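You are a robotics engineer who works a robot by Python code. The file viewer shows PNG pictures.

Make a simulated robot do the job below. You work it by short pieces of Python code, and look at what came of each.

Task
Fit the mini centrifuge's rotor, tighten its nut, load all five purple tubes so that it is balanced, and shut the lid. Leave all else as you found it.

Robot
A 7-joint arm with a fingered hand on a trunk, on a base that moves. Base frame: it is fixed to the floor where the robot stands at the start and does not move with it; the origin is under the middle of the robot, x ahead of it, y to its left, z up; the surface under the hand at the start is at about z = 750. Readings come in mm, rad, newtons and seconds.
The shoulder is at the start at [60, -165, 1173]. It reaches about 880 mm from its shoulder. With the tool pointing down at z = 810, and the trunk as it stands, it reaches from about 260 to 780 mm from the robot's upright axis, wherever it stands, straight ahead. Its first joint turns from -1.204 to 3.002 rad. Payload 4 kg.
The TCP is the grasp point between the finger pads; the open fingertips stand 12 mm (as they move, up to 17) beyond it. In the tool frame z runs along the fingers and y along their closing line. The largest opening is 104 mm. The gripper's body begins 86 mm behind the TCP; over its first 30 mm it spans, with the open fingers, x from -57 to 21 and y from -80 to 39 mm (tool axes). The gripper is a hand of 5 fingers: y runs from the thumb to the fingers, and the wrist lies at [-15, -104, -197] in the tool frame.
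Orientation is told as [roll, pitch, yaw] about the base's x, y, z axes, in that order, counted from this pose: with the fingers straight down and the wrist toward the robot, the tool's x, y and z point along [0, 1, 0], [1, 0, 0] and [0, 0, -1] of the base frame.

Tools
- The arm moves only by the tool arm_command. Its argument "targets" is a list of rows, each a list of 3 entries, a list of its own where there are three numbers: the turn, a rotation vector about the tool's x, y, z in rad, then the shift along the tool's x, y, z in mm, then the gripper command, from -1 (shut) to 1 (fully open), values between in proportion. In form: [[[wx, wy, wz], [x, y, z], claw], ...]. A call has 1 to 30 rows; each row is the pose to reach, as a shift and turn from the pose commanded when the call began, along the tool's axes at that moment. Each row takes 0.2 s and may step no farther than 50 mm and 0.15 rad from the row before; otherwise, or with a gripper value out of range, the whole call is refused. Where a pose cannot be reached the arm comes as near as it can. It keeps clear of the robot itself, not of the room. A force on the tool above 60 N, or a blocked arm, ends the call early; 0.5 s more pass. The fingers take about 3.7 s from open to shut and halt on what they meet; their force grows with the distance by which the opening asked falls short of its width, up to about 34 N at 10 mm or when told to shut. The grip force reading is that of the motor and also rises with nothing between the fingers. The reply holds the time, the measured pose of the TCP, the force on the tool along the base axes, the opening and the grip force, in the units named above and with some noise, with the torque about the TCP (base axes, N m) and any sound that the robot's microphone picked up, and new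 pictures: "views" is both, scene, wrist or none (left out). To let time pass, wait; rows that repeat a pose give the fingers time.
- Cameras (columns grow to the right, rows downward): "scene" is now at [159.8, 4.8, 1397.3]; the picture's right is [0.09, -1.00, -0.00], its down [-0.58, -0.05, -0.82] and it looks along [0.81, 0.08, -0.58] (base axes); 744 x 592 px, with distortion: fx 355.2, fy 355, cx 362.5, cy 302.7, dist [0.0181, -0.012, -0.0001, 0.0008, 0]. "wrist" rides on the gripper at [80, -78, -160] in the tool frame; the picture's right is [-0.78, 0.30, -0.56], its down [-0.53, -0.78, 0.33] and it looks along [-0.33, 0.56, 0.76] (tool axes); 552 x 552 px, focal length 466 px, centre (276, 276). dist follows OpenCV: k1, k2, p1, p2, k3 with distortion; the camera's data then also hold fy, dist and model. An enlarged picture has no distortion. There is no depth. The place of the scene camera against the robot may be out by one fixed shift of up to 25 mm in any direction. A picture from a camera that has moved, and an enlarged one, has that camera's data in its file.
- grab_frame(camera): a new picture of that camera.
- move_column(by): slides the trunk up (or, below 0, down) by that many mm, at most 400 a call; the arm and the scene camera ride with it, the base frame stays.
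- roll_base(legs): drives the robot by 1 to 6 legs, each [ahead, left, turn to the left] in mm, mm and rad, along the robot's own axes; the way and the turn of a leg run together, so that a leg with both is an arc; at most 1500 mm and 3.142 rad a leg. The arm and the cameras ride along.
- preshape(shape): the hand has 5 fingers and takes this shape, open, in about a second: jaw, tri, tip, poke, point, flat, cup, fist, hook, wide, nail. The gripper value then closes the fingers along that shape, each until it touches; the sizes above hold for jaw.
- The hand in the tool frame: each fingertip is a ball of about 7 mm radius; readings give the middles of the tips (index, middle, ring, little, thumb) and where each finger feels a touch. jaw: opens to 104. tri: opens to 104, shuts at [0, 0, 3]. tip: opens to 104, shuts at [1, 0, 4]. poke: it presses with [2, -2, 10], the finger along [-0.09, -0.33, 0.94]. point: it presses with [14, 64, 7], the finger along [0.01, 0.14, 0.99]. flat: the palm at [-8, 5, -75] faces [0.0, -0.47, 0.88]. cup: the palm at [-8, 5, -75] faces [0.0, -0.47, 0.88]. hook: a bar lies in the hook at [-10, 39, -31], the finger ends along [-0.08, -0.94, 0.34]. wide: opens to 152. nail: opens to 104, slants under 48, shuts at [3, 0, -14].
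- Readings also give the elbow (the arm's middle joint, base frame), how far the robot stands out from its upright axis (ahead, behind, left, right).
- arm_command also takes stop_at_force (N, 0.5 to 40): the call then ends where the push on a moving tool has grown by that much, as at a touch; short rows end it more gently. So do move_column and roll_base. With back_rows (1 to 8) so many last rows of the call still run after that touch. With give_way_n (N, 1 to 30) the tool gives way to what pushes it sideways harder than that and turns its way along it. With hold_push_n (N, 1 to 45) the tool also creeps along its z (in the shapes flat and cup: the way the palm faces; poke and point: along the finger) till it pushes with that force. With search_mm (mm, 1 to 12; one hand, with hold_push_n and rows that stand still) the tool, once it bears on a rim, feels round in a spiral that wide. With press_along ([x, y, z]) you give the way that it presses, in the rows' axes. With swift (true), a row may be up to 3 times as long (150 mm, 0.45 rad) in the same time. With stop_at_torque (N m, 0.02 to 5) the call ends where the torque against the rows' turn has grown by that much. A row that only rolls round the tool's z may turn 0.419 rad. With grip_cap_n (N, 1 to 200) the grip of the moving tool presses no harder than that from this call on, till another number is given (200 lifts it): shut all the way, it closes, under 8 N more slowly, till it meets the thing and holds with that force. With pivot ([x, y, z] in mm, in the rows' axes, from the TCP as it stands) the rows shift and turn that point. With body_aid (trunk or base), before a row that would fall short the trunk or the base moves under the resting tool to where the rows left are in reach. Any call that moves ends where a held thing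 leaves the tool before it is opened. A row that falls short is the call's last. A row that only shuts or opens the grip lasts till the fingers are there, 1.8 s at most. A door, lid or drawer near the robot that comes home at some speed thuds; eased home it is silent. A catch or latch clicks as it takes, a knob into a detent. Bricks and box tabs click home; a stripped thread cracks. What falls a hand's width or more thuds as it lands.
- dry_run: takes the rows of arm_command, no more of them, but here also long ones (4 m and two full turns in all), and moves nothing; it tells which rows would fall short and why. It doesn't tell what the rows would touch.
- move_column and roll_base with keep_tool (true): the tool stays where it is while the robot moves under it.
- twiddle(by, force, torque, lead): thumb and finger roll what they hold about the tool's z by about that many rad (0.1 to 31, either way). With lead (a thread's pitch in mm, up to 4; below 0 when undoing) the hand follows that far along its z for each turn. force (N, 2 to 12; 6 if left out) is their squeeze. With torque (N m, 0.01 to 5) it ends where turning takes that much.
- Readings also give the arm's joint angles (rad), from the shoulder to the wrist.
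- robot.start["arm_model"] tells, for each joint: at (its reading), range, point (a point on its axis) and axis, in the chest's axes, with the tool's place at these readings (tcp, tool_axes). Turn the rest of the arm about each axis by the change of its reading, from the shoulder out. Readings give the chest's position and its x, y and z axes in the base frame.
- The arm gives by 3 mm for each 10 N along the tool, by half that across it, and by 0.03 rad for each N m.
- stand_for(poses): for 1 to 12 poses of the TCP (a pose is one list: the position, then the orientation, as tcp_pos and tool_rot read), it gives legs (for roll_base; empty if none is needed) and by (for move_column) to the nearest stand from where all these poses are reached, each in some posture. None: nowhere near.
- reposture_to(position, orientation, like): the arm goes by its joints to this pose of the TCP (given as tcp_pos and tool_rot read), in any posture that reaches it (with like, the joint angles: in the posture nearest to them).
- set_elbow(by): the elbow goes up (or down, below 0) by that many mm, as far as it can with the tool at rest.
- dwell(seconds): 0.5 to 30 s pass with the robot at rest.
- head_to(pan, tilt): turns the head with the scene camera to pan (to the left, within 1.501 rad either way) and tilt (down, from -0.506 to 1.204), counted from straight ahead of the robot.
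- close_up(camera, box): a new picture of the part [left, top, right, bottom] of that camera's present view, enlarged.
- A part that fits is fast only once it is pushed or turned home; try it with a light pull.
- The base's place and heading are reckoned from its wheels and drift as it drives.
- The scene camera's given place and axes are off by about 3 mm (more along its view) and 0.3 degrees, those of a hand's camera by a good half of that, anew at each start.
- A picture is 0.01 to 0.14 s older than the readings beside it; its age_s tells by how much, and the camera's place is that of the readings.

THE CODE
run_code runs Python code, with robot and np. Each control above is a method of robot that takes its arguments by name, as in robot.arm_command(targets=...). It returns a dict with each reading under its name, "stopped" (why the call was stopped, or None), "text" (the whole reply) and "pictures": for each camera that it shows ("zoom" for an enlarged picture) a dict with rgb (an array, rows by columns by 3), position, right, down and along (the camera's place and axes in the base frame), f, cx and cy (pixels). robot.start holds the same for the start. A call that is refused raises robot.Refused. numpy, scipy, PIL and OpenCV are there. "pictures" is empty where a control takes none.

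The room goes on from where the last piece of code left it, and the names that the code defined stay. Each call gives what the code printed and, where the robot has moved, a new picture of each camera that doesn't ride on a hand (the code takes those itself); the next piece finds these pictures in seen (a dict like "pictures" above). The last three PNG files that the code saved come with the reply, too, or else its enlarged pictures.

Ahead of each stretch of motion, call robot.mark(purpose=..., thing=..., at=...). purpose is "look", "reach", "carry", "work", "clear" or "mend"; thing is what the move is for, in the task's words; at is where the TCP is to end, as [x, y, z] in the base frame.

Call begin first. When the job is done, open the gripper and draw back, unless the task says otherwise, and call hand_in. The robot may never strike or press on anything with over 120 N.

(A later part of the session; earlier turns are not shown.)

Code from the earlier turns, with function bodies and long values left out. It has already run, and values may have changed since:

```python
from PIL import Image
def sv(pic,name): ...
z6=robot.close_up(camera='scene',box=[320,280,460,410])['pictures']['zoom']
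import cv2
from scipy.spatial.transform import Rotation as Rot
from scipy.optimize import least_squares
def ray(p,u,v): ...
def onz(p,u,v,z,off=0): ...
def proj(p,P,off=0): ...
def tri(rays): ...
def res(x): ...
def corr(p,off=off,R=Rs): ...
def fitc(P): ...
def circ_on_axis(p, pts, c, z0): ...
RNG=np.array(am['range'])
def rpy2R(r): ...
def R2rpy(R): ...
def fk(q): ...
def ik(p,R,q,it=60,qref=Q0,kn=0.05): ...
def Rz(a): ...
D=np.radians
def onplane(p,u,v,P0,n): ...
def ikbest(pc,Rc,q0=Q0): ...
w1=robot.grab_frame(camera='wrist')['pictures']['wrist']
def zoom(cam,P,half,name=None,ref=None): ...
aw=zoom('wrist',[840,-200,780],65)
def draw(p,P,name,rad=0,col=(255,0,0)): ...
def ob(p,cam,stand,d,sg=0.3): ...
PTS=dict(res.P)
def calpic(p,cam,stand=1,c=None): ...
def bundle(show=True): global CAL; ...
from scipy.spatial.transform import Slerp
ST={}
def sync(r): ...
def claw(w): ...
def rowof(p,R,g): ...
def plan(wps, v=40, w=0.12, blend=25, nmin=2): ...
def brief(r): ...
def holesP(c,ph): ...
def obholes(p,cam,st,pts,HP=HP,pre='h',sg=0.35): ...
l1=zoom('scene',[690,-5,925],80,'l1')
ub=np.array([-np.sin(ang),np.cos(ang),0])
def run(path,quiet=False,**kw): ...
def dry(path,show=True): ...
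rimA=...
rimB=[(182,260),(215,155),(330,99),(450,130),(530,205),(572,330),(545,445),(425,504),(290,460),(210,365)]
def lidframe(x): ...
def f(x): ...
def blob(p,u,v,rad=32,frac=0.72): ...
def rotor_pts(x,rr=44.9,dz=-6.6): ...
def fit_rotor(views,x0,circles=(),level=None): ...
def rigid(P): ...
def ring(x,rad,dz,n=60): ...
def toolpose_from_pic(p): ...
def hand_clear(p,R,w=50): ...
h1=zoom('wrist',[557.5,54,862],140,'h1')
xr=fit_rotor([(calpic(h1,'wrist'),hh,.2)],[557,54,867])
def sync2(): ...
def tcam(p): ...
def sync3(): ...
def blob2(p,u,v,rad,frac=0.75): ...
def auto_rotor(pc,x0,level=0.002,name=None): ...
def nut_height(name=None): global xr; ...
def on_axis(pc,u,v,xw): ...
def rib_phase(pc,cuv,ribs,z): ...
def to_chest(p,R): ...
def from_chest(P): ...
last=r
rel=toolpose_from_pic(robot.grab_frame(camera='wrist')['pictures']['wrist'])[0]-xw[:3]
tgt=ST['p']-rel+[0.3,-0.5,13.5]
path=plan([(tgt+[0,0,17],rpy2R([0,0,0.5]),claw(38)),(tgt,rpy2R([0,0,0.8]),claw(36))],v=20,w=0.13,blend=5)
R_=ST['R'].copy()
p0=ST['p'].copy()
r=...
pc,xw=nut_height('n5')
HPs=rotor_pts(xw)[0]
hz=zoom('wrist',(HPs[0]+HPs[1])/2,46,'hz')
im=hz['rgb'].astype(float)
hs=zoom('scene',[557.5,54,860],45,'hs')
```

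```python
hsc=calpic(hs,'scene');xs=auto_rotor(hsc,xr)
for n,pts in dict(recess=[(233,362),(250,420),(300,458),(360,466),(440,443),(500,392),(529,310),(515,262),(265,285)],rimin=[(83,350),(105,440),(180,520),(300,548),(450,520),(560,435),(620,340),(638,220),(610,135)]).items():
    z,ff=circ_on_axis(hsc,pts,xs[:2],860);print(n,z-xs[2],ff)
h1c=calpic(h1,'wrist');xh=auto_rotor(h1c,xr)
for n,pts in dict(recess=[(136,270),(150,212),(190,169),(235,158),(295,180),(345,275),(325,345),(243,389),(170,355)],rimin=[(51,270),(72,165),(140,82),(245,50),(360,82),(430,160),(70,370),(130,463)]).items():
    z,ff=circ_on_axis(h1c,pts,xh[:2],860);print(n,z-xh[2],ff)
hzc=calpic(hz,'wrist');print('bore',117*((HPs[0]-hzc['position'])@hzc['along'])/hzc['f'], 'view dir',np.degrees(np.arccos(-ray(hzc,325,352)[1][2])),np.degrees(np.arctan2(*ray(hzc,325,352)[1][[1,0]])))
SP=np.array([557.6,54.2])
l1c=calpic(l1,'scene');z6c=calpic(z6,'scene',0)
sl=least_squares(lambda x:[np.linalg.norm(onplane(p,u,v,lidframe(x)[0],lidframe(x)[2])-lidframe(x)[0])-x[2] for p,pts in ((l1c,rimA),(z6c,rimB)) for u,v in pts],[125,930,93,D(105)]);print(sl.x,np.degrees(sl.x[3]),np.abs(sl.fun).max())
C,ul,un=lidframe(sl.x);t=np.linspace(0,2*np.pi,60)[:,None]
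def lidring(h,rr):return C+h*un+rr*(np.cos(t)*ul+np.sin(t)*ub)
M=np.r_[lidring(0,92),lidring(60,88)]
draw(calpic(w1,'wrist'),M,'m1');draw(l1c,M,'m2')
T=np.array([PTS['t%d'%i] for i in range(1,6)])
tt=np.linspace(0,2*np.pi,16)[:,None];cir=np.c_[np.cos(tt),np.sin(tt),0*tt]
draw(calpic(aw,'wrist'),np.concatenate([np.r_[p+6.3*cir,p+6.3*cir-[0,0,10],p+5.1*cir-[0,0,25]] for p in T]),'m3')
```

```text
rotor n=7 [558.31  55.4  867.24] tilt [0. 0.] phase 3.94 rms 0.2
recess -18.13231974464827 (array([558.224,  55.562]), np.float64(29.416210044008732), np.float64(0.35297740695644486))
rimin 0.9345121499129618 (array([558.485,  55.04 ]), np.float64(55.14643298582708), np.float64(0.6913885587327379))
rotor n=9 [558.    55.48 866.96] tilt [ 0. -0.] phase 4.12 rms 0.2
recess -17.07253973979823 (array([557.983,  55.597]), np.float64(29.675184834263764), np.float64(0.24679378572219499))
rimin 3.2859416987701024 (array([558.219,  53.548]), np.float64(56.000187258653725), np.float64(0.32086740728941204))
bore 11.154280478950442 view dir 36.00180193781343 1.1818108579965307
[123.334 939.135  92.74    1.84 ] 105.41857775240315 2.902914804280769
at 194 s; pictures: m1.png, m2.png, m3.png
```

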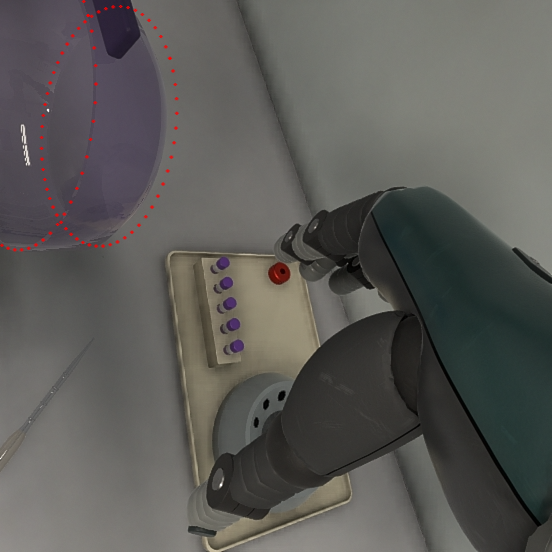

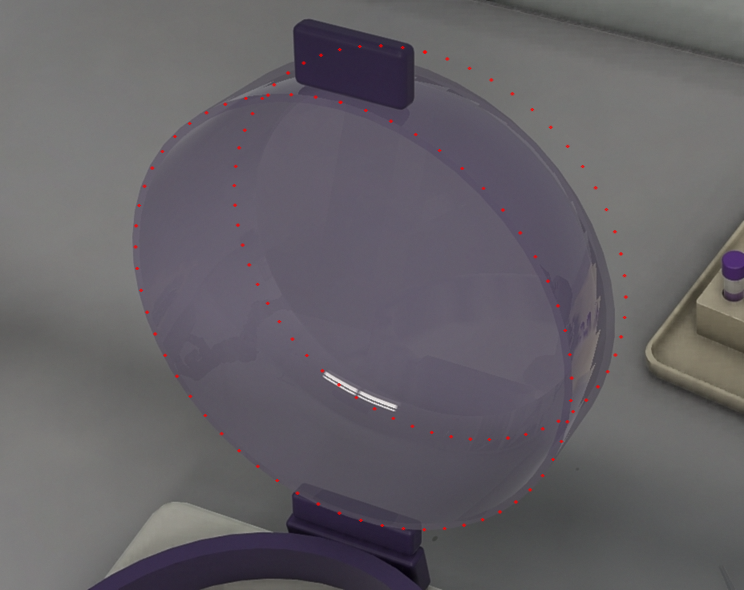

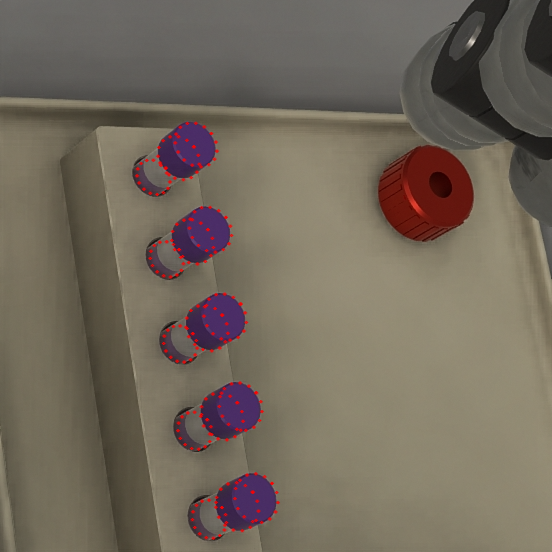

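```python
LID=np.concatenate([lidring(h,rr) for h,rr in ((0,94),(14,94),(28,93),(42,90),(56,82),(56,65),(56,48),(56,30),(56,12))]+[np.array([C+l*ul+b*ub+h*un for l in (95,106,118) for b in (-22,-11,0,11,22) for h in (0,10)])])
PIN=np.array([0.3,0.3,3.3])
def orient(d,psi,al):
    d=np.array(d,float);h=np.array([np.cos(psi),np.sin(psi),0]);y=h-(h@d)*d;y/=np.linalg.norm(y)
    x0=np.cross(y,d);z=np.cos(al)*d-np.sin(al)*x0
    return np.c_[np.cross(y,z),y,z]
def hole(k,x):
    ph=x[5]+D(30*k);P=rotor_pts(x)[0][k%12]
    return P,np.array([np.sin(D(35))*np.cos(ph),np.sin(D(35))*np.sin(ph),-np.cos(D(35))])
XR=np.array([557.7,54.4,866.3,0,0,D(4.05)])
for i in (4,3,2,1,0):
    print('t',i+1)
    for al in (10,0,-15,-30):
        row=[]
        for ps in (-45,-32,-20,-5,10):
            R=orient([0,0,-1],D(ps),D(al));p=T[i]-[0,0,4.5]-R@PIN
            row.append((ps,hand_clear(p,R,24),round(float(ikbest(*to_chest(p,R),q0=np.array(last['joint angles']))[0]),2)))
        print('  al',al,row)
for k,pss,als in ((3,(-10,4,20),(0,10)),(4,(20,34,50),(0,10)),(0,(55,70,94),(0,-15,-30)),(-3,(4,20,35),(0,-15,-30)),(-4,(-26,-10,5),(0,-15,-30))):
    P,d=hole(k,XR);print('hole',k)
    for al in als:
        row=[]
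        for ps in pss:
            R=orient(d,D(ps),D(al));p=P-d*35-R@PIN
            m,q,e1,e2,pts=ikbest(*to_chest(p,R),q0=np.array(last['joint angles']))
            row.append((ps,hand_clear(p,R,24),round(float(m),2),q[3:].round(1).tolist()))
        print('  al',al,row)
```

```text
t 5
  al 10 [(-45, 15, 0.55), (-32, 25, 0.52), (-20, 11, 0.45), (-5, -3, 0.4), (10, 16, 0.41)]
  al 0 [(-45, 32, 0.51), (-32, 30, 0.45), (-20, 20, 0.41), (-5, 27, 0.43), (10, 46, 0.55)]
  al -15 [(-45, 49, 0.32), (-32, 50, 0.31), (-20, 59, 0.34), (-5, 75, 0.51), (10, 96, 0.65)]
  al -30 [(-45, 71, 0.07), (-32, 85, 0.1), (-20, 101, 0.32), (-5, 123, 0.79), (10, 145, 0.07)]
t 4
  al 10 [(-45, 2, 0.56), (-32, 10, 0.55), (-20, 14, 0.48), (-5, -8, 0.42), (10, -2, 0.43)]
  al 0 [(-45, 16, 0.54), (-32, 29, 0.47), (-20, 14, 0.43), (-5, 11, 0.45), (10, 28, 0.56)]
  al -15 [(-45, 41, 0.34), (-32, 38, 0.32), (-20, 43, 0.36), (-5, 58, 0.52), (10, 78, 0.68)]
  al -30 [(-45, 55, 0.09), (-32, 69, 0.1), (-20, 84, 0.3), (-5, 105, 0.74), (10, 128, 0.11)]
t 3
  al 10 [(-45, -7, 0.56), (-32, -4, 0.58), (-20, 7, 0.5), (-5, -5, 0.45), (10, -19, 0.45)]
  al 0 [(-45, 2, 0.56), (-32, 17, 0.49), (-20, 16, 0.45), (-5, 2, 0.47), (10, 11, 0.58)]
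  al -15 [(-45, 24, 0.36), (-32, 30, 0.34), (-20, 31, 0.37), (-5, 42, 0.53), (10, 61, 0.69)]
  al -30 [(-45, 41, 0.1), (-32, 53, 0.12), (-20, 67, 0.28), (-5, 89, 0.71), (10, 111, 0.14)]
t 2
  al 10 [(-45, -10, 0.58), (-32, -13, 0.61), (-20, -6, 0.53), (-5, -2, 0.47), (10, -17, 0.48)]
  al 0 [(-45, -10, 0.59), (-32, 2, 0.52), (-20, 19, 0.48), (-5, 3, 0.49), (10, -1, 0.6)]
  al -15 [(-45, 7, 0.38), (-32, 28, 0.35), (-20, 24, 0.39), (-5, 30, 0.55), (10, 46, 0.7)]
  al -30 [(-45, 32, 0.12), (-32, 40, 0.14), (-20, 53, 0.27), (-5, 73, 0.69), (10, 95, 0.16)]
t 1
  al 10 [(-45, -9, 0.6), (-32, -17, 0.64), (-20, -15, 0.57), (-5, -1, 0.5), (10, -14, 0.5)]
  al 0 [(-45, -16, 0.62), (-32, -10, 0.54), (-20, 5, 0.51), (-5, 6, 0.51), (10, -3, 0.62)]
  al -15 [(-45, -9, 0.4), (-32, 17, 0.37), (-20, 23, 0.41), (-5, 23, 0.56), (10, 35, 0.69)]
  al -30 [(-45, 12, 0.14), (-32, 32, 0.16), (-20, 42, 0.28), (-5, 60, 0.7), (10, 81, 0.17)]
hole 3
  al 0 [(-10, 44, 0.14, [2.2, -2.7, 1.3, -0.9]), (4, 46, 0.03, [2.2, -2.8, 1.2, -1.1]), (20, 53, 0.0, [2.2, -2.9, 1.2, -1.9])]
  al 10 [(-10, 56, 0.31, [2.2, -2.6, 1.5, -0.9]), (4, 58, 0.17, [2.2, -2.7, 1.4, -1.1]), (20, 62, 0.03, [2.2, -2.8, 1.2, -1.3])]
hole 4
  al 0 [(20, 46, 0.37, [2.1, -2.4, 0.8, -1.5]), (34, 49, 0.4, [2.1, -2.3, 0.7, -1.8]), (50, 50, 0.45, [2.1, -2.2, 0.5, -2.1])]
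  al 10 [(20, 56, 0.37, [2.1, -2.4, 1.0, -1.5]), (34, 59, 0.37, [2.1, -2.4, 0.9, -1.7]), (50, 62, 0.38, [2.1, -2.4, 0.7, -2.0])]
hole 0
  al 0 [(55, 63, -2.03, [2.3, -2.9, 1.3, -2.0]), (70, 59, -0.66, [2.3, -2.9, 1.1, -3.0]), (94, 59, 0.18, [2.2, -2.7, 0.9, -2.8])]
  al -15 [(55, 52, 0.05, [2.2, -2.8, 1.0, -2.7]), (70, 54, 0.21, [2.2, -2.7, 0.8, -2.5]), (94, 55, 0.0, [2.1, -2.2, 0.7, -3.0])]
  al -30 [(55, 37, 0.28, [2.1, -2.6, 0.6, -2.3]), (70, 45, 0.25, [2.0, -2.2, 0.6, -2.7]), (94, 46, -1.22, [1.9, -1.6, 0.6, -3.0])]
hole -3
  al 0 [(4, 60, 0.09, [1.8, -2.1, 1.9, -1.4]), (20, 58, 0.21, [1.9, -2.1, 1.8, -1.6]), (35, 57, 0.33, [1.9, -2.1, 1.7, -1.8])]
  al -15 [(4, 56, 0.19, [2.0, -2.2, 1.8, -1.3]), (20, 55, 0.34, [2.0, -2.2, 1.7, -1.5]), (35, 55, 0.48, [2.0, -2.1, 1.5, -1.8])]
  al -30 [(4, 53, 0.31, [2.1, -2.3, 1.7, -1.2]), (20, 51, 0.41, [2.1, -2.2, 1.5, -1.5]), (35, 46, 0.47, [2.0, -2.1, 1.4, -1.8])]
hole -4
  al 0 [(-26, 63, 0.01, [1.6, -1.7, 2.0, -1.1]), (-10, 66, 0.09, [1.6, -1.8, 1.9, -1.3]), (5, 63, 0.19, [1.7, -1.8, 1.8, -1.5])]
  al -15 [(-26, 64, 0.08, [1.8, -1.8, 1.9, -0.9]), (-10, 64, 0.18, [1.8, -1.9, 1.8, -1.1]), (5, 61, 0.31, [1.9, -1.9, 1.7, -1.3])]
  al -30 [(-26, 66, 0.1, [2.0, -2.1, 1.9, -0.7]), (-10, 54, 0.26, [2.0, -2.1, 1.7, -1.0]), (5, 46, 0.43, [2.0, -2.0, 1.6, -1.2])]
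at 194 s; pictures: none, as the robot has not moved
```

```python
DN=np.array([0,0,-1.])
def slerp(Ra,Rb,s):return Slerp([0,1],Rot.from_matrix([Ra,Rb]))(s).as_matrix()
def simq(path):
    q=np.array(last['joint angles']);out=[]
    for p,R,g in path:
        q,e1,e2,pts=ik(*to_chest(p,R),q,it=15,kn=0)
        out.append(round(float(np.min(np.minimum(q-RNG[:,0],RNG[:,1]-q))),2))
    print('margins',out,'end',q.round(2),from_chest(pts[3]).round(0))
def check(path,w=30):
    cl=[hand_clear(p,R,w) for p,R,g in path];print(len(path),'clear',cl);simq(path)
    return dry(path) and min(cl)>=12
Rp=orient(DN,D(-30),D(7));pre=T[4]+[0,0,24]-Rp@PIN
Rc=ST['R']
path=plan([([530,-55,908],slerp(Rc,Rp,0.2),claw(34)),([560,-180,897],slerp(Rc,Rp,0.42),claw(30)),([635,-300,880],slerp(Rc,Rp,0.7),claw(26)),([750,-295,855],slerp(Rc,Rp,0.93),claw(24)),(pre,Rp,claw(24))],v=42,blend=45)
ok=check(path)
```

```text
16 clear [73, 66, 45, 20, 34, 38, 61, 91, 125, 117, 97, 74, 54, 38, 26, 24]
margins [0.3, 0.22, 0.13, 0.06, 0.03, 0.02, 0.04, 0.09, 0.16, 0.25, 0.37, 0.45, 0.48, 0.51, 0.52, 0.53] end [ 1.41  1.03 -1.8   1.58 -2.34  1.34 -1.47] [ 512. -417. 1143.]
dry: every row is in reach
at 194 s; pictures: scene
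```

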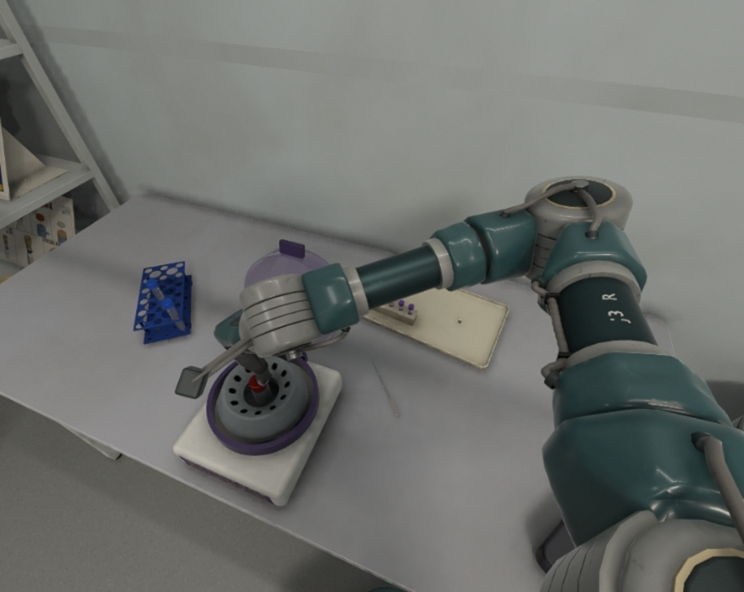

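```python
robot.mark(purpose='reach',thing='purple tube',at=list(map(float,T[4]-[0,0,1.2])))
r=run(path)
wA=sync3();sv(wA,'wA.png')
u1=zoom('wrist',T[4]+[0,0,5],75,'u1')
u2=zoom('scene',T[4]+[10,20,10],40,'u2')
```

```text
{'time': 197.4, 'stopped': None, 'tcp_pos': [777.5, -239.8, 829.7], 'tool_rot': [-0.125, -0.001, -0.522], 'wrist_force': [-0.1, -0.3, -0.1], 'moment': [-0.01, -0.04, 0.0], 'gripper_width': 24.6, 'gripper_force': 0.0, 'joint angles': [1.401, 1.031, -1.782, 1.602, -2.347, 1.367, -1.463], 'elbow': [511.7, -419.6, 1145.1]}
   fingertips: [[-0.2, 20.5, 3.7], [-8.1, -3.8, -46.7], [-24.9, -7.0, -56.4], [-36.7, -8.5, -61.9], [0.8, -19.9, 3.6]]
   joints allow a turn about the tool's z of: [1.92, -1.047]
   meas-cmd [-1.568 -0.615  1.139] [-0.003  0.001  0.002]
at 197 s; pictures: scene, wA.png, u1.png, u2.png
```

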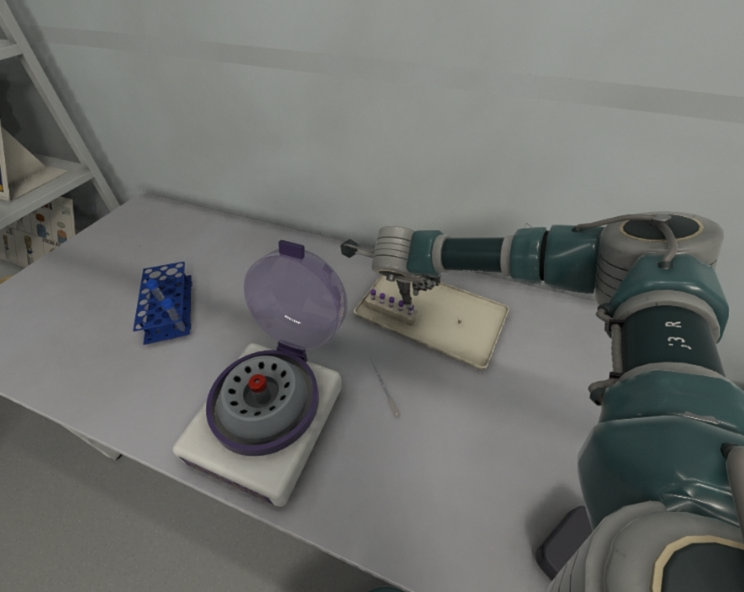

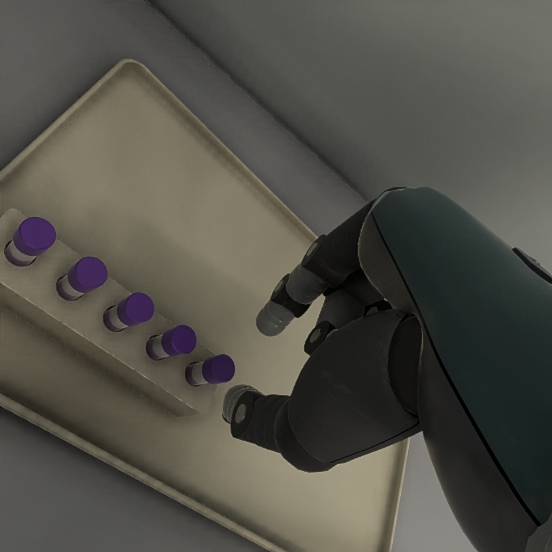

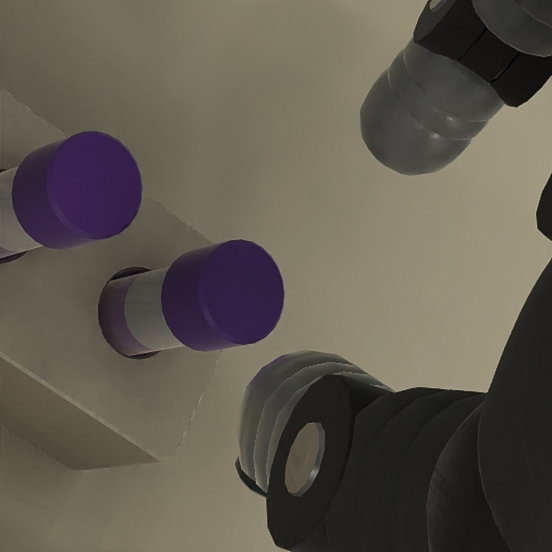

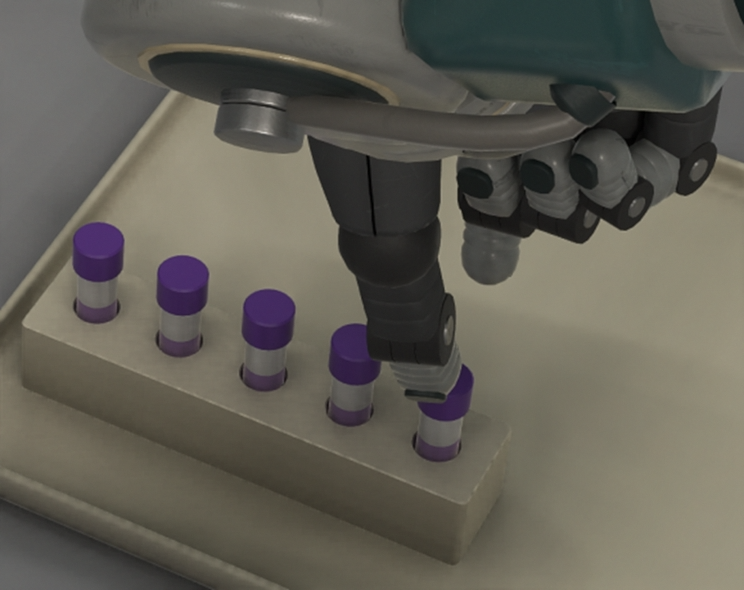

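```python
def purple(p):
    im=cv2.GaussianBlur(p['rgb'].astype(np.float32),(0,0),0.8)+3
    return ((im[...,2]-im[...,1])/(im[...,2]+im[...,1])>0.16)&(im[...,0]>im[...,1]*1.12)
_t=np.linspace(0,2*np.pi,48,endpoint=False)[:,None]
_N=np.c_[np.cos(np.linspace(0,2*np.pi,180,endpoint=False)),np.sin(np.linspace(0,2*np.pi,180,endpoint=False))]
CAPR,CAPH=6.3,10.
def cyl(top,d,prof):
    d=d/np.linalg.norm(d);a=np.cross(d,[0.6,0.8,0.05]);a/=np.linalg.norm(a);b=np.cross(d,a)
    return np.concatenate([top+d*h+rr*(np.cos(_t)*a+np.sin(_t)*b) for h,rr in prof])
def cap_pts(top,d,r=None,h=None):
    r=CAPR if r is None else r;h=CAPH if h is None else h
    return cyl(top,d,((0,r-0.7),(0.7,r),(h,r)))
def sdist(pc,P,Q):
    hN=(proj(pc,P)@_N.T).max(0)
    return (Q@_N.T-hN).max(1)*((P.mean(0)-pc['position'])@pc['along'])/pc['f']
def cap_contour(pc,top,d,tol=3.0):
    m=purple(pc).astype(np.uint8);m=cv2.morphologyEx(m,cv2.MORPH_OPEN,np.ones((3,3),np.uint8))
    cs,_=cv2.findContours(m,cv2.RETR_EXTERNAL,cv2.CHAIN_APPROX_NONE)
    Q=np.concatenate([c[:,0] for c in cs if len(c)>25]).astype(float)+0.5
    return Q[sdist(pc,cap_pts(top,d),Q)<tol][::2]
def fit_cap(pcs,top,d,sp=3,sd=0.002,free=False):
    top=np.array(top,float);d=np.array(d,float);sp=np.ones(3)*sp
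    a=np.cross(d,[0.6,0.8,0.05]);a/=np.linalg.norm(a);b=np.cross(d,a)
    Qs=[cap_contour(pc,top,d) for pc in pcs]
    def un_(x):
        dd=d+x[3]*a+x[4]*b;return top+x[:3],dd/np.linalg.norm(dd),CAPR+x[5],CAPH+x[6]
    x=np.zeros(7)
    for c in (1.0,0.4,0.15):
        def f(x):
            P=cap_pts(*un_(x));r=[]
            for pc,Q in zip(pcs,Qs):
                e=sdist(pc,P,Q);e=np.where(e<0,e/np.sqrt(1+(e/c)**2),e)
                r.append(e/0.08*np.sqrt(12/len(e)))
            return np.r_[np.concatenate(r),x[:3]/sp,x[3:5]/sd,x[5:]/(1 if free else 0.003)]
        s=least_squares(f,x,x_scale=[1,1,1,.1,.1,1,1],diff_step=None);x=s.x
    return un_(x)
uA=robot.close_up(camera='wrist',box=[0,180,260,440])['pictures']['zoom']
for i in range(5):
    print(i,T[i],fit_cap([calpic(uA,'wrist'),calpic(u2,'scene')],T[i],DN,free=True))
print(fit_cap([calpic(u1,'wrist'),calpic(u2,'scene')],T[4],DN,free=True))
print(ST['p'],toolpose_from_pic(u1)[0])
tips=toolpose_from_pic(u1)[0]+np.array(last['fingertips'])@ST['R'].T
tp=fit_cap([calpic(u1,'wrist'),calpic(u2,'scene')],T[4],DN,free=True)
draw(calpic(u1,'wrist'),cap_pts(*tp),'u1d');draw(calpic(u2,'scene'),tips[[0,4]],'u2d',7)
```

```text
0 [ 831.229 -158.597  801.29 ] (array([ 825.435, -157.952,  808.239]), array([-0., -0., -1.]), np.float64(6.066157023654367), np.float64(9.257664312804968))
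1 [ 818.265 -178.729  801.266] (array([ 812.883, -177.949,  807.574]), array([-0.,  0., -1.]), np.float64(6.347175645773104), np.float64(8.662060701827302))
2 [ 805.166 -198.956  801.262] (array([ 801.102, -198.468,  806.53 ]), array([-0., -0., -1.]), np.float64(6.117385344134175), np.float64(10.859991140309006))
3 [ 792.215 -219.252  801.243] (array([ 788.523, -218.405,  806.273]), array([-0., -0., -1.]), np.float64(5.93086293093303), np.float64(11.299808868333203))
4 [ 779.276 -239.425  801.249] (array([ 775.834, -239.103,  805.466]), array([-0.,  0., -1.]), np.float64(5.9508613143610365), np.float64(11.574718238297015))
(array([ 775.728, -238.84 ,  805.597]), array([ 0.,  0., -1.]), np.float64(6.171853838469106), np.float64(11.089377357322531))
[ 777.234 -239.586  829.894] [ 776.969 -239.373  830.087]
at 197 s; pictures: u1d.png, u2d.png
```

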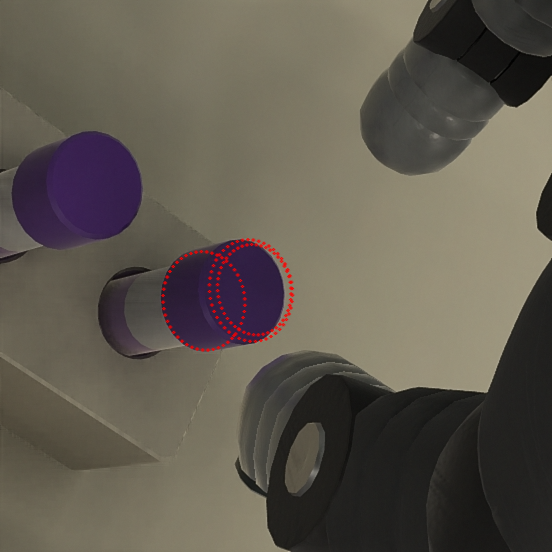

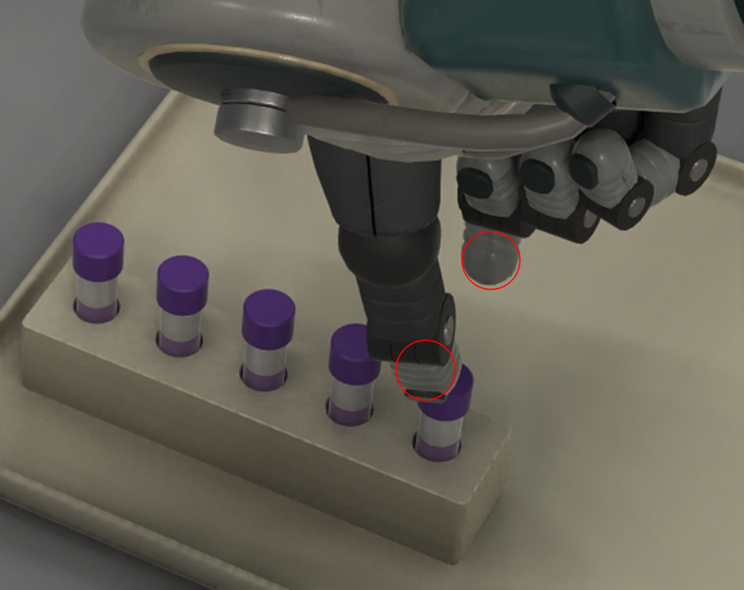

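```python
u2c=calpic(u2,'scene');uAc=calpic(uA,'wrist');u1c=calpic(u1,'wrist')
for i,uv in enumerate([(98.5,239),(182.5,272),(269,306.5),(356,341)]): print(i,onz(u2c,*uv,801.2)-T[i])
W5=np.array([fit_cap([uAc],T[i],DN,sp=[3,3,0.01],free=True)[0] for i in range(5)]);print(W5-T,np.linalg.norm(W5[0]-W5[4]),np.linalg.norm(T[0]-T[4]))
print(fit_cap([u1c],T[4],DN,sp=[3,3,0.01],free=True),fit_cap([u1c],T[3],DN,sp=[3,3,0.01],free=True))
print(onz(u1c,245,292,801.2)-T[4],onz(u1c,97,184.5,801.2)-T[3],tri([ray(u1c,97,184.5),ray(u2c,356,341)]),ray(u1c,97,184.5)[1],ray(u2c,356,341)[1])
print(tri([ray(u1c,167,461),ray(u2c,464,503)]),PTS['blk'])
draw(uAc,np.concatenate([cap_pts(w,DN) for w in W5]),'uAd')
Image.fromarray((purple(u2)*255).astype(np.uint8)).save('msk.png')
```

```text
0 [ 0.833 -0.037 -0.09 ]
1 [ 0.882 -0.066 -0.066]
2 [ 0.76  -0.179 -0.062]
3 [ 0.743  0.052 -0.043]
[[-3.196 -0.914 -0.   ]
 [-3.17  -1.095 -0.   ]
 [-3.099 -1.14  -0.   ]
 [-3.184 -1.066 -0.   ]
 [-3.214 -1.168  0.   ]] 96.30824162539021 96.08500321401631
(array([ 776.029, -240.57 ,  801.249]), array([-0., -0., -1.]), np.float64(6.226141597449555), np.float64(9.414768785386576)) (array([ 789.037, -220.351,  801.243]), array([-0., -0., -1.]), np.float64(6.273487036785882), np.float64(9.416989350246594))
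[-3.409 -1.068 -0.049] [-3.29  -0.884 -0.043] (array([ 788.289, -217.872,  805.868]), [0.5, 0.5]) [ 0.157 -0.501 -0.851] [ 0.668 -0.147 -0.73 ]
(array([ 756.856, -242.113,  779.769]), [0.6, 0.6]) [ 759.87  -243.827  776.195]
at 197 s; pictures: uAd.png, msk.png
```

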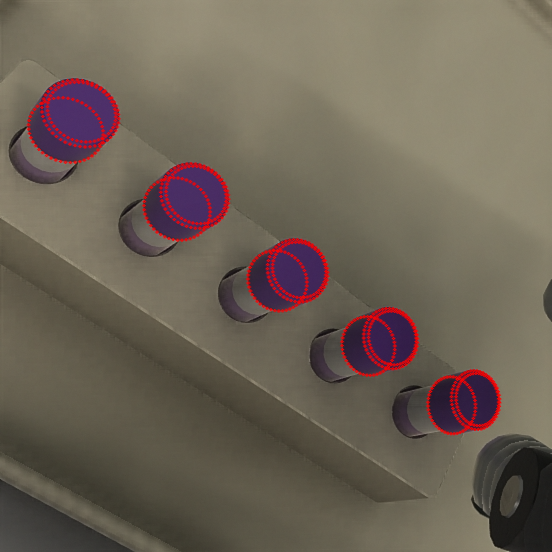

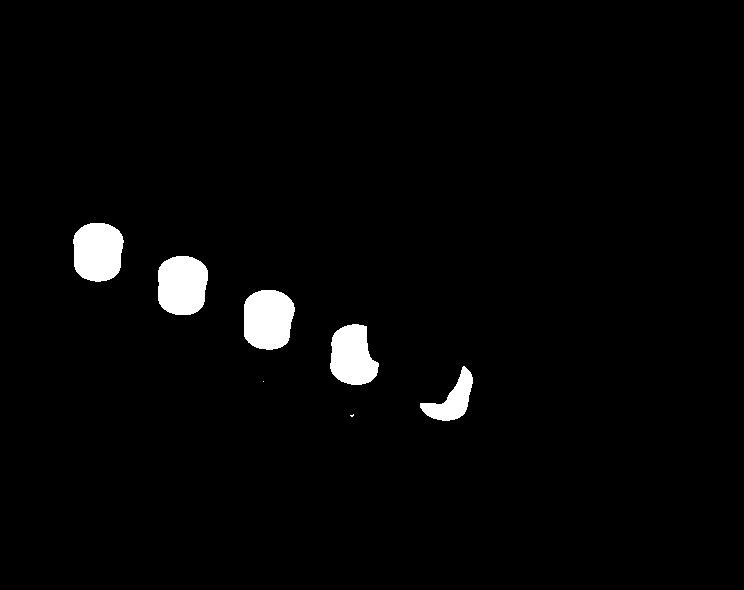

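```python
CAPR,CAPH=6.25,9.4
F,e=tri([ray(u1c,416,118),ray(u2c,489.5,257)]);print(F,e,tips[0],proj(u1c,tips[0]),proj(u2c,tips[0]))
def shift_to(pc,uv,P):
    o,d=ray(pc,*uv);v=P-o;sh=v-(v@d)*d
    q=dict(pc);q['position']=pc['position']+sh;print('shift',sh);return q
u1s=shift_to(u1c,(416,118),tips[0]);u2s=shift_to(u2c,(489.5,257),tips[0])
print(tri([ray(u1s,97,184.5),ray(u2s,356,341)]),tri([ray(u1s,167,461),ray(u2s,464,503)]))
draw(u1c,tips[[0,4]],'u1d',6.5)
```

```text
[ 793.485 -249.18   827.581] [0.7, 0.7] [ 794.417 -250.161  826.463] [[420.37  109.054]] [[490.472 259.941]]
shift [ 1.003 -0.352  0.552]
shift [-0.527 -0.253 -0.439]
(array([ 789.401, -218.887,  804.212]), [0.1, 0.1]) (array([ 757.647, -243.124,  778.282]), [0.0, 0.0])
at 197 s; pictures: u1d.png
```

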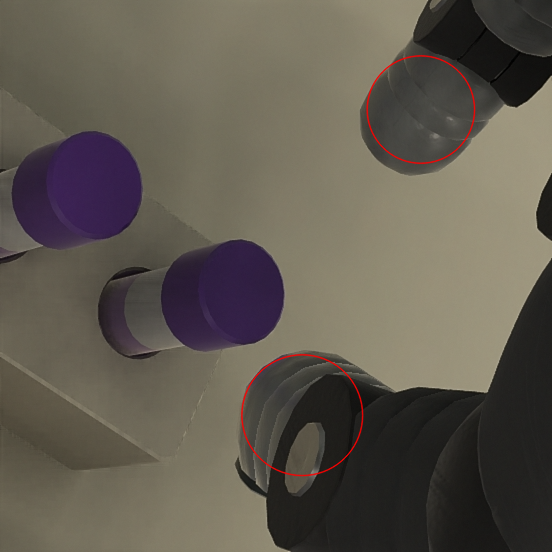

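```python
top=np.array([776.3,-239.6,803]);ST['p']=toolpose_from_pic(u1)[0]
g=top-[0,0,4.7]-Rp@PIN
r=run(plan([(g+[0,0,14],Rp,claw(24)),(g,None,claw(24))],v=9,blend=5),True)
sync3();u1=zoom('wrist',top,70);tp=fit_cap([calpic(u1,'wrist')],top,DN,sp=[3,3,1.5]);Pt,Rt=toolpose_from_pic(u1);print('cap top in tool',Rt.T@(tp[0]-Pt),tp[0],Pt-g)
r=run([(ST['p'],ST['R'],-1)]*3,grip_cap_n=8)
sync3();u3=zoom('wrist',top,70,'u3');u4=zoom('scene',top,35,'u4')
tp=fit_cap([calpic(u3,'wrist')],tp[0],DN,sp=[3,3,1.5]);Pt,Rt=toolpose_from_pic(u3);print('cap top in tool',Rt.T@(tp[0]-Pt))
```

```text
cap top in tool [-1.111 -0.865 -0.468] [ 775.276 -240.05   802.196] [ 0.454 -0.217 -0.02 ]
{'time': 200.7, 'stopped': None, 'tcp_pos': [777.7, -240.0, 799.5], 'tool_rot': [-0.125, -0.001, -0.52], 'wrist_force': [0.1, -0.5, 0.1], 'moment': [0.01, 0.06, 0.01], 'gripper_width': 9.0, 'gripper_force': 8.2, 'joint angles': [1.346, 1.005, -1.796, 1.555, -2.379, 1.312, -1.431], 'elbow': [514.1, -412.1, 1131.0]}
   mean force: [0.12, 0.02, 0.07]
   fingertips: [[1.0, 9.3, 3.6], [-7.7, -3.2, -56.2], [-25.3, -7.2, -65.0], [-36.1, -6.9, -68.5], [-0.2, -12.0, 2.3]]
   touch: [[2.2, 3.8, 4.5], -, -, -, [2.6, -7.8, 3.1]]
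   joints allow a turn about the tool's z of: [1.745, -1.047]
   meas-cmd [ 0.777 -0.262 -1.296] [ 0.    -0.001  0.001]
cap top in tool [ 0.463  0.342 -1.881]
at 201 s; pictures: scene, u3.png, u4.png
```

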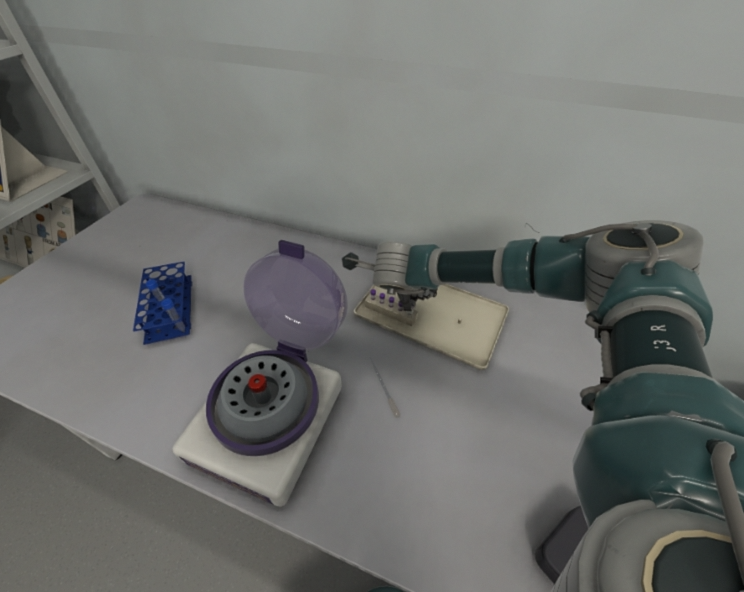

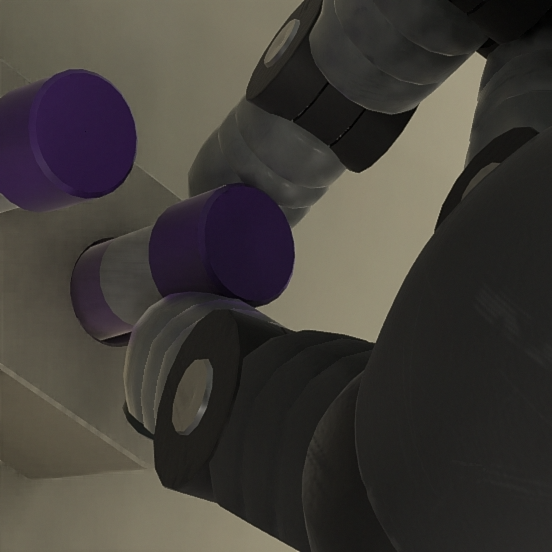

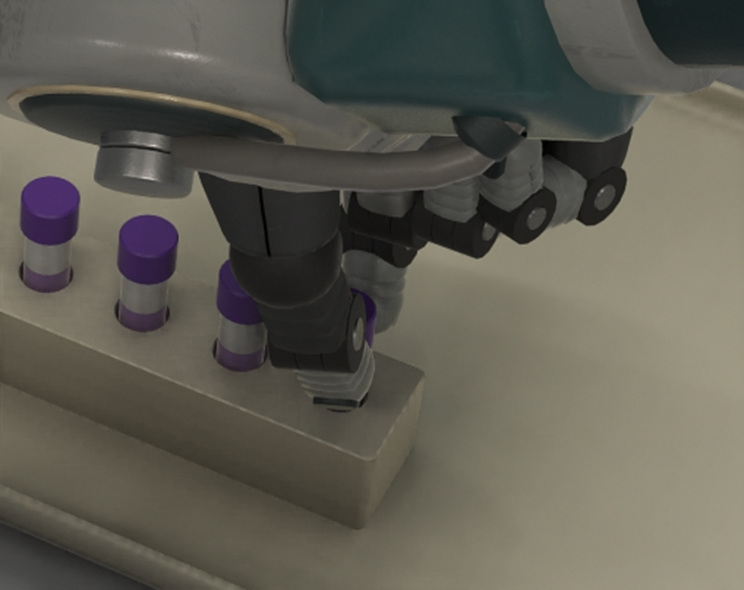

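```python
P3,d3_=hole(3,XR)
robot.mark(purpose='carry',thing='purple tube',at=list(map(float,P3-d3_*14)))
p0=ST['p'].copy()
r=run([(p0+[0,0,z],ST['R'],-1) for z in (3,9,18,29,40,49,54)])
sync3();u5=zoom('wrist',ST['p']-[0,0,20],70,'u5');u6=zoom('scene',ST['p']-[0,0,20],35,'u6')
```

```text
{'time': 202.6, 'stopped': None, 'tcp_pos': [776.0, -239.9, 853.7], 'tool_rot': [-0.125, -0.001, -0.52], 'wrist_force': [0.5, 0.1, 0.5], 'moment': [0.0, 0.03, 0.0], 'gripper_width': 8.1, 'gripper_force': 8.1, 'joint angles': [1.431, 1.056, -1.756, 1.641, -2.33, 1.41, -1.492], 'elbow': [507.6, -426.3, 1150.8]}
   fingertips: [[1.0, 9.3, 3.6], [-7.8, -1.6, -58.8], [-24.9, -4.7, -64.8], [-36.5, -6.4, -71.0], [0.3, -11.8, 3.3]]
   touch: [[2.3, 5.3, 4.6], -, -, -, [2.3, -6.5, 3.1]]
   joints allow a turn about the tool's z of: [1.92, -1.047]
   meas-cmd [-1.324 -0.106 -0.602] [ 0.    -0.     0.001]
at 203 s; pictures: scene, u5.png, u6.png
```

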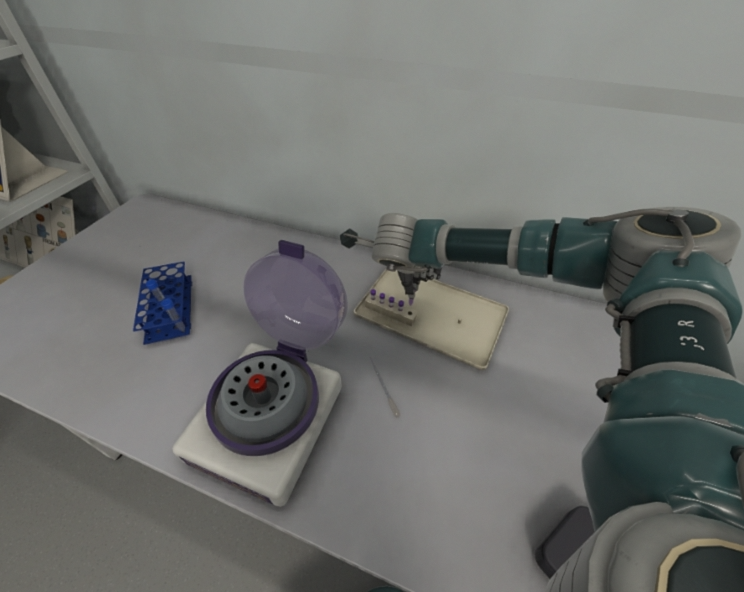

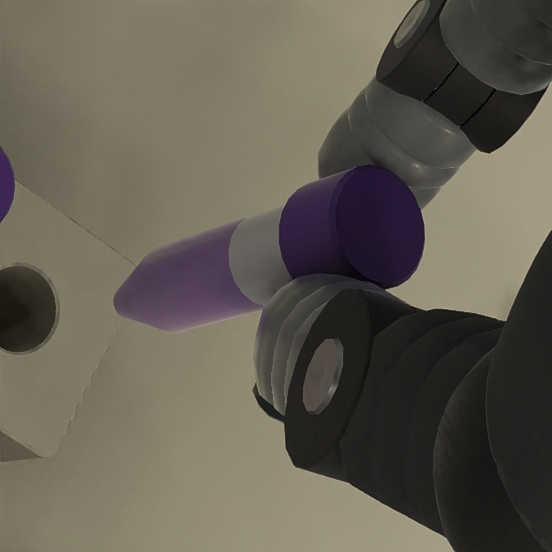

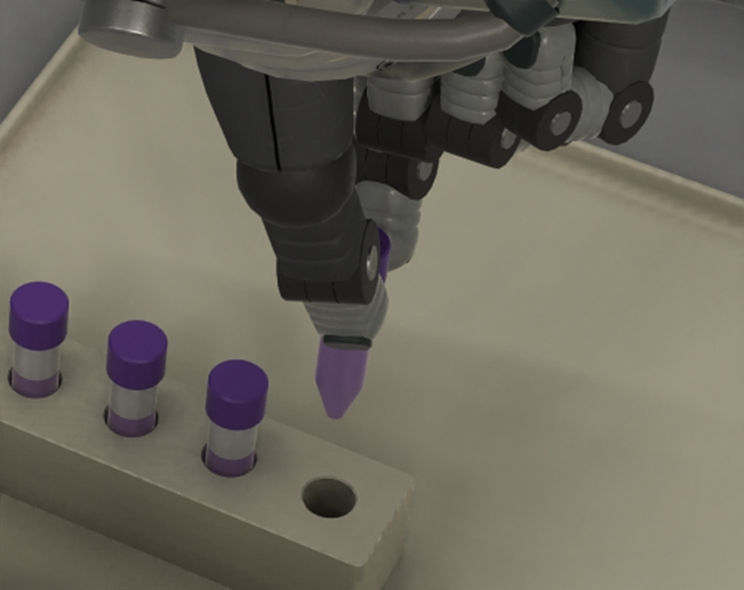

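```python
u5c=calpic(u5,'wrist');u6c=calpic(u6,'scene');Pt,Rt=toolpose_from_pic(u5)
def intool(X):return Rt.T@(X-Pt)
tipX,e=tri([ray(u5c,128,301),ray(u6c,334.5,411)]);print('tip',intool(tipX),e)
hx,e=tri([ray(u5c,17,308),ray(u6c,329.5,497.5)]);print('rack hole',hx,e)
fx,e=tri([ray(u5c,380,163),ray(u6c,387,238)]);print('index',intool(fx),e)
o,d=ray(u5c,381,226)
for z in (-2,-4,-6):
    X=onplane(u5c,381,226,Pt+Rt[:,2]*z,Rt[:,2]);ax=tipX-X
    uv=proj(u6c,cap_pts(X,ax))
    print(z,intool(X),'len',np.linalg.norm(ax),'axis world',ax/np.linalg.norm(ax),'tool',Rt.T@ax/np.linalg.norm(ax),'scene right/top',uv[:,0].max(),uv[:,1].min())
tp=fit_cap([u5c],onplane(u5c,381,226,Pt+Rt[:,2]*-4,Rt[:,2]),DN,sp=1,sd=0.2);print(intool(tp[0]),Rt.T@tp[1])
```

```text
tip [ 7.68  -3.845 42.302] [0.2, 0.2]
rack hole [ 775.974 -238.64   780.653] [0.1, 0.1]
index [0.688 9.105 2.705] [0.3, 0.3]
-2 [ 0.537 -0.004 -2.   ] len 45.03910407272043 axis world [-0.056  0.07  -0.996] tool [ 0.159 -0.085  0.984] scene right/top 400.57089908629393 232.7780655498194
-4 [ 1.508 -1.009 -4.   ] len 46.79824250864939 axis world [-0.048  0.034 -0.998] tool [ 0.132 -0.061  0.989] scene right/top 394.42379194947625 227.4060635648842
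-6 [ 2.48  -2.015 -6.   ] len 48.61622887291392 axis world [-0.041  0.001 -0.999] tool [ 0.107 -0.038  0.994] scene right/top 388.19544332898795 221.9940484268048
[ 1.133 -0.304 -3.366] [ 0.1   -0.084  0.991]
at 203 s; pictures: none, as the robot has not moved
```

```python
TUBE=dict(top=np.array([1.95,-1.45,-4.9]),tip=np.array([7.7,-3.85,42.3]))
PLACED={}
def ins_R(k,psi):
    P,d=hole(k,XR);ax=TUBE['tip']-TUBE['top'];ax/=np.linalg.norm(ax)
    R=orient(d,psi,np.arctan2(ax[0],ax[2]));v=R@ax
    c=np.cross(v,d);return Rot.from_rotvec(c/np.linalg.norm(c)*np.arcsin(np.linalg.norm(c))).as_matrix()@R
def ins_p(k,R,s,x=None):
    P,d=hole(k,XR if x is None else x);return P-d*s-R@TUBE['tip']
PROF=np.array([(0,16.5),(14.5,16.5),(14.5,-17),(29.7,-17),(54.5,0),(59.5,0),(75,-32),(94,-30),(94,-52),(150,-52)])
def d_rotor(X):
    X=np.atleast_2d(X)-XR[:3];Q=np.c_[np.hypot(X[:,0],X[:,1]),X[:,2]];best=np.full(len(Q),1e9)
    for a,b in zip(PROF[:-1],PROF[1:]):
        s=np.clip((Q-a)@(b-a)/((b-a)@(b-a)),0,1);best=np.minimum(best,np.linalg.norm(Q-a-s[:,None]*(b-a),axis=1))
    best=np.where((Q[:,1]<np.interp(Q[:,0],PROF[:,0]+np.arange(len(PROF))*1e-3,PROF[:,1]))&(Q[:,0]<150),-best,best)
    for k,h in PLACED.items():
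        P,d=hole(k,XR);V=X+XR[:3]-P;s=-V@d;rr=np.linalg.norm(V+s[:,None]*d,axis=1)
        best=np.minimum(best,np.hypot(np.maximum(0,s-h),np.maximum(0,rr-6.3)))
    return best
def small_clear(p,R,tube=True,w=8):
    y=w/2+7.5
    S=[([0.5,y,3.5],7),([0,-y-0.5,3],7.5),([0.5,y+8,-12],10),([0,-y-12,-12],11.5),([0,-y-18,-30],12),([-9,8,-42],11),([-25,8,-48],11),([-40,8,-54],11),([-12,30,-50],12),([-30,30,-55],12),([-47,25,-62],12)]
    if tube:S+=[(TUBE['top']+(TUBE['tip']-TUBE['top'])*f,rr) for f,rr in ((.1,6.3),(.3,5),(.45,5),(.6,5),(.78,5),(.9,3.4),(1,1.8))]
    return round(float((d_rotor(p+np.array([s[0] for s in S])@R.T)-[s[1] for s in S]).min()),1)
def carry_path(k,psi,s0=7,mid=None):
    Ri=ins_R(k,psi);pi_=ins_p(k,Ri,s0);P,d=hole(k,XR);Rc=ST['R'];Rm=rpy2R([0,0,0.2]) if mid is None else mid
    return plan([([735,-295,868],slerp(Rc,Rm,0.15),-1),([640,-300,880],slerp(Rc,Rm,0.55),-1),([566,-185,897],Rm,-1),([530,-60,928],slerp(Rm,Ri,0.4),-1),(pi_+[0,0,34],Ri,-1),(pi_,Ri,-1)],v=40,blend=35),Ri
path,Ri=carry_path(3,D(8))
ok=check(path);print([small_clear(p,R) for p,R,g in path]);print([(s,small_clear(ins_p(3,Ri,s),Ri,False),small_clear(ins_p(3,Ri,s),Ri,False,20)) for s in (7,0,-10,-20,-24,-28,-32)])
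```

```text
18 clear [29, 42, 61, 82, 106, 123, 127, 96, 68, 45, 38, 42, 39, 33, 45, 48, 49, 48]
margins [0.53, 0.51, 0.48, 0.45, 0.35, 0.25, 0.17, 0.1, 0.04, 0.0, 0.0, 0.0, 0.0, 0.06, 0.12, 0.13, 0.09, 0.06] end [ 1.28  0.81 -1.7   2.27 -2.81  1.28 -0.98] [ 540. -352. 1105.]
dry: would fall short: row 11, 12 (row 11: joint 4 at its end (1 is at the shoulder); short by 10.0 mm and 0.017 rad; another posture of the arm reaches the last pose; with body_aid the robot looks for a place from which the rows are in reach)
[193.4, 204.4, 214.0, 212.2, 206.4, 185.0, 153.1, 121.2, 91.8, 66.5, 57.5, 53.1, 34.0, 24.8, 10.8, 13.9, 13.9, 5.2]
[(7, 6.0, 7.2), (0, 2.8, 5.1), (-10, 5.1, 7.7), (-20, 6.8, 9.4), (-24, 7.1, 5.6), (-28, 3.2, 1.7), (-32, -0.8, -2.2)]
at 203 s; pictures: scene
```

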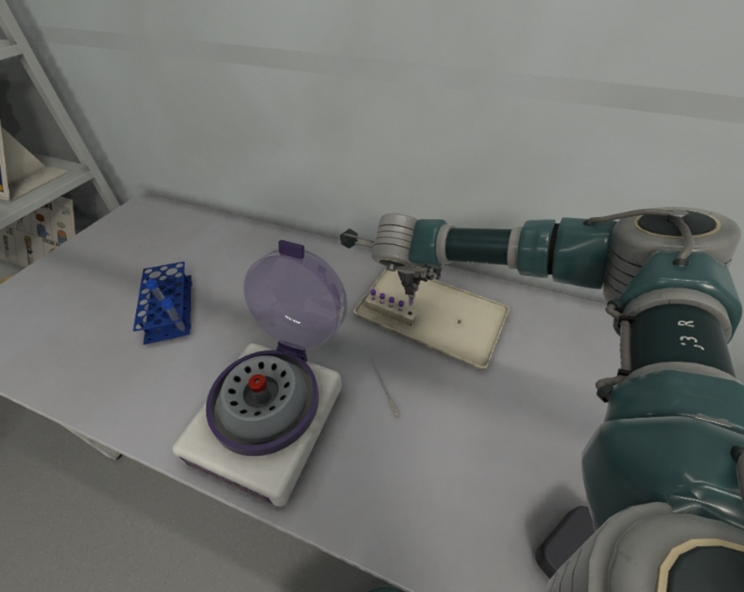

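```python
RM=rpy2R([0,0.1,0.2])
def carry_path(k,psi,s0=8,mid=None):
    Ri=ins_R(k,psi);pi_=ins_p(k,Ri,s0);P,d=hole(k,XR);Rc=ST['R'];Rm=RM if mid is None else mid
    return plan([([735,-295,868],slerp(Rc,Rm,0.15),-1),([640,-295,880],slerp(Rc,Rm,0.55),-1),([568,-185,897],Rm,-1),([535,-60,928],slerp(Rm,Ri,0.3),-1),(pi_+[0,0,34],Ri,-1),(pi_,Ri,-1)],v=40,blend=35),Ri
path,Ri=carry_path(3,D(8))
ok=check(path) and dry(path+[(ins_p(3,Ri,-28),Ri,-1)]);sc=[small_clear(p,R) for p,R,g in path];print(sc)
if ok and min(sc)>4:
    r=run(path);wB=sync3();sv(wB,'wB.png')
    v1=zoom('wrist',P3-d3_*25,85,'v1');v2=zoom('scene',P3-d3_*25,40,'v2')
```

```text
17 clear [30, 44, 63, 83, 105, 118, 111, 78, 51, 30, 33, 33, 28, 41, 47, 48, 48]
margins [0.53, 0.52, 0.51, 0.48, 0.35, 0.26, 0.18, 0.12, 0.08, 0.05, 0.03, 0.05, 0.08, 0.13, 0.15, 0.1, 0.06] end [ 1.28  0.81 -1.7   2.27 -2.8   1.29 -0.99] [ 539. -353. 1105.]
dry: every row is in reach
dry: every row is in reach
[193.7, 205.4, 213.8, 209.5, 198.4, 172.3, 138.3, 106.4, 77.4, 59.1, 59.5, 43.0, 23.2, 10.6, 13.7, 14.3, 6.2]
{'time': 206.4, 'stopped': None, 'tcp_pos': [563.2, 70.7, 901.8], 'tool_rot': [0.499, -0.071, 0.087], 'wrist_force': [-0.3, -0.4, 0.3], 'moment': [0.03, -0.03, 0.03], 'gripper_width': 9.4, 'gripper_force': 7.7, 'joint angles': [1.29, 0.801, -1.691, 2.26, -2.787, 1.276, -0.986], 'elbow': [538.7, -351.8, 1107.4]}
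   fingertips: [[1.0, 9.3, 3.6], [-7.8, -1.6, -58.8], [-24.9, -3.6, -65.9], [-36.5, -6.4, -71.0], [1.0, -11.7, 1.9]]
   touch: [[1.9, 5.3, 3.8], -, -, -, [1.4, -6.7, 2.7]]
   joints allow a turn about the tool's z of: [5.585, -0.175]
   meas-cmd [4.645 2.582 1.667] [ 0.008  0.003 -0.   ]
at 206 s; pictures: scene, wB.png, v1.png, v2.png
```

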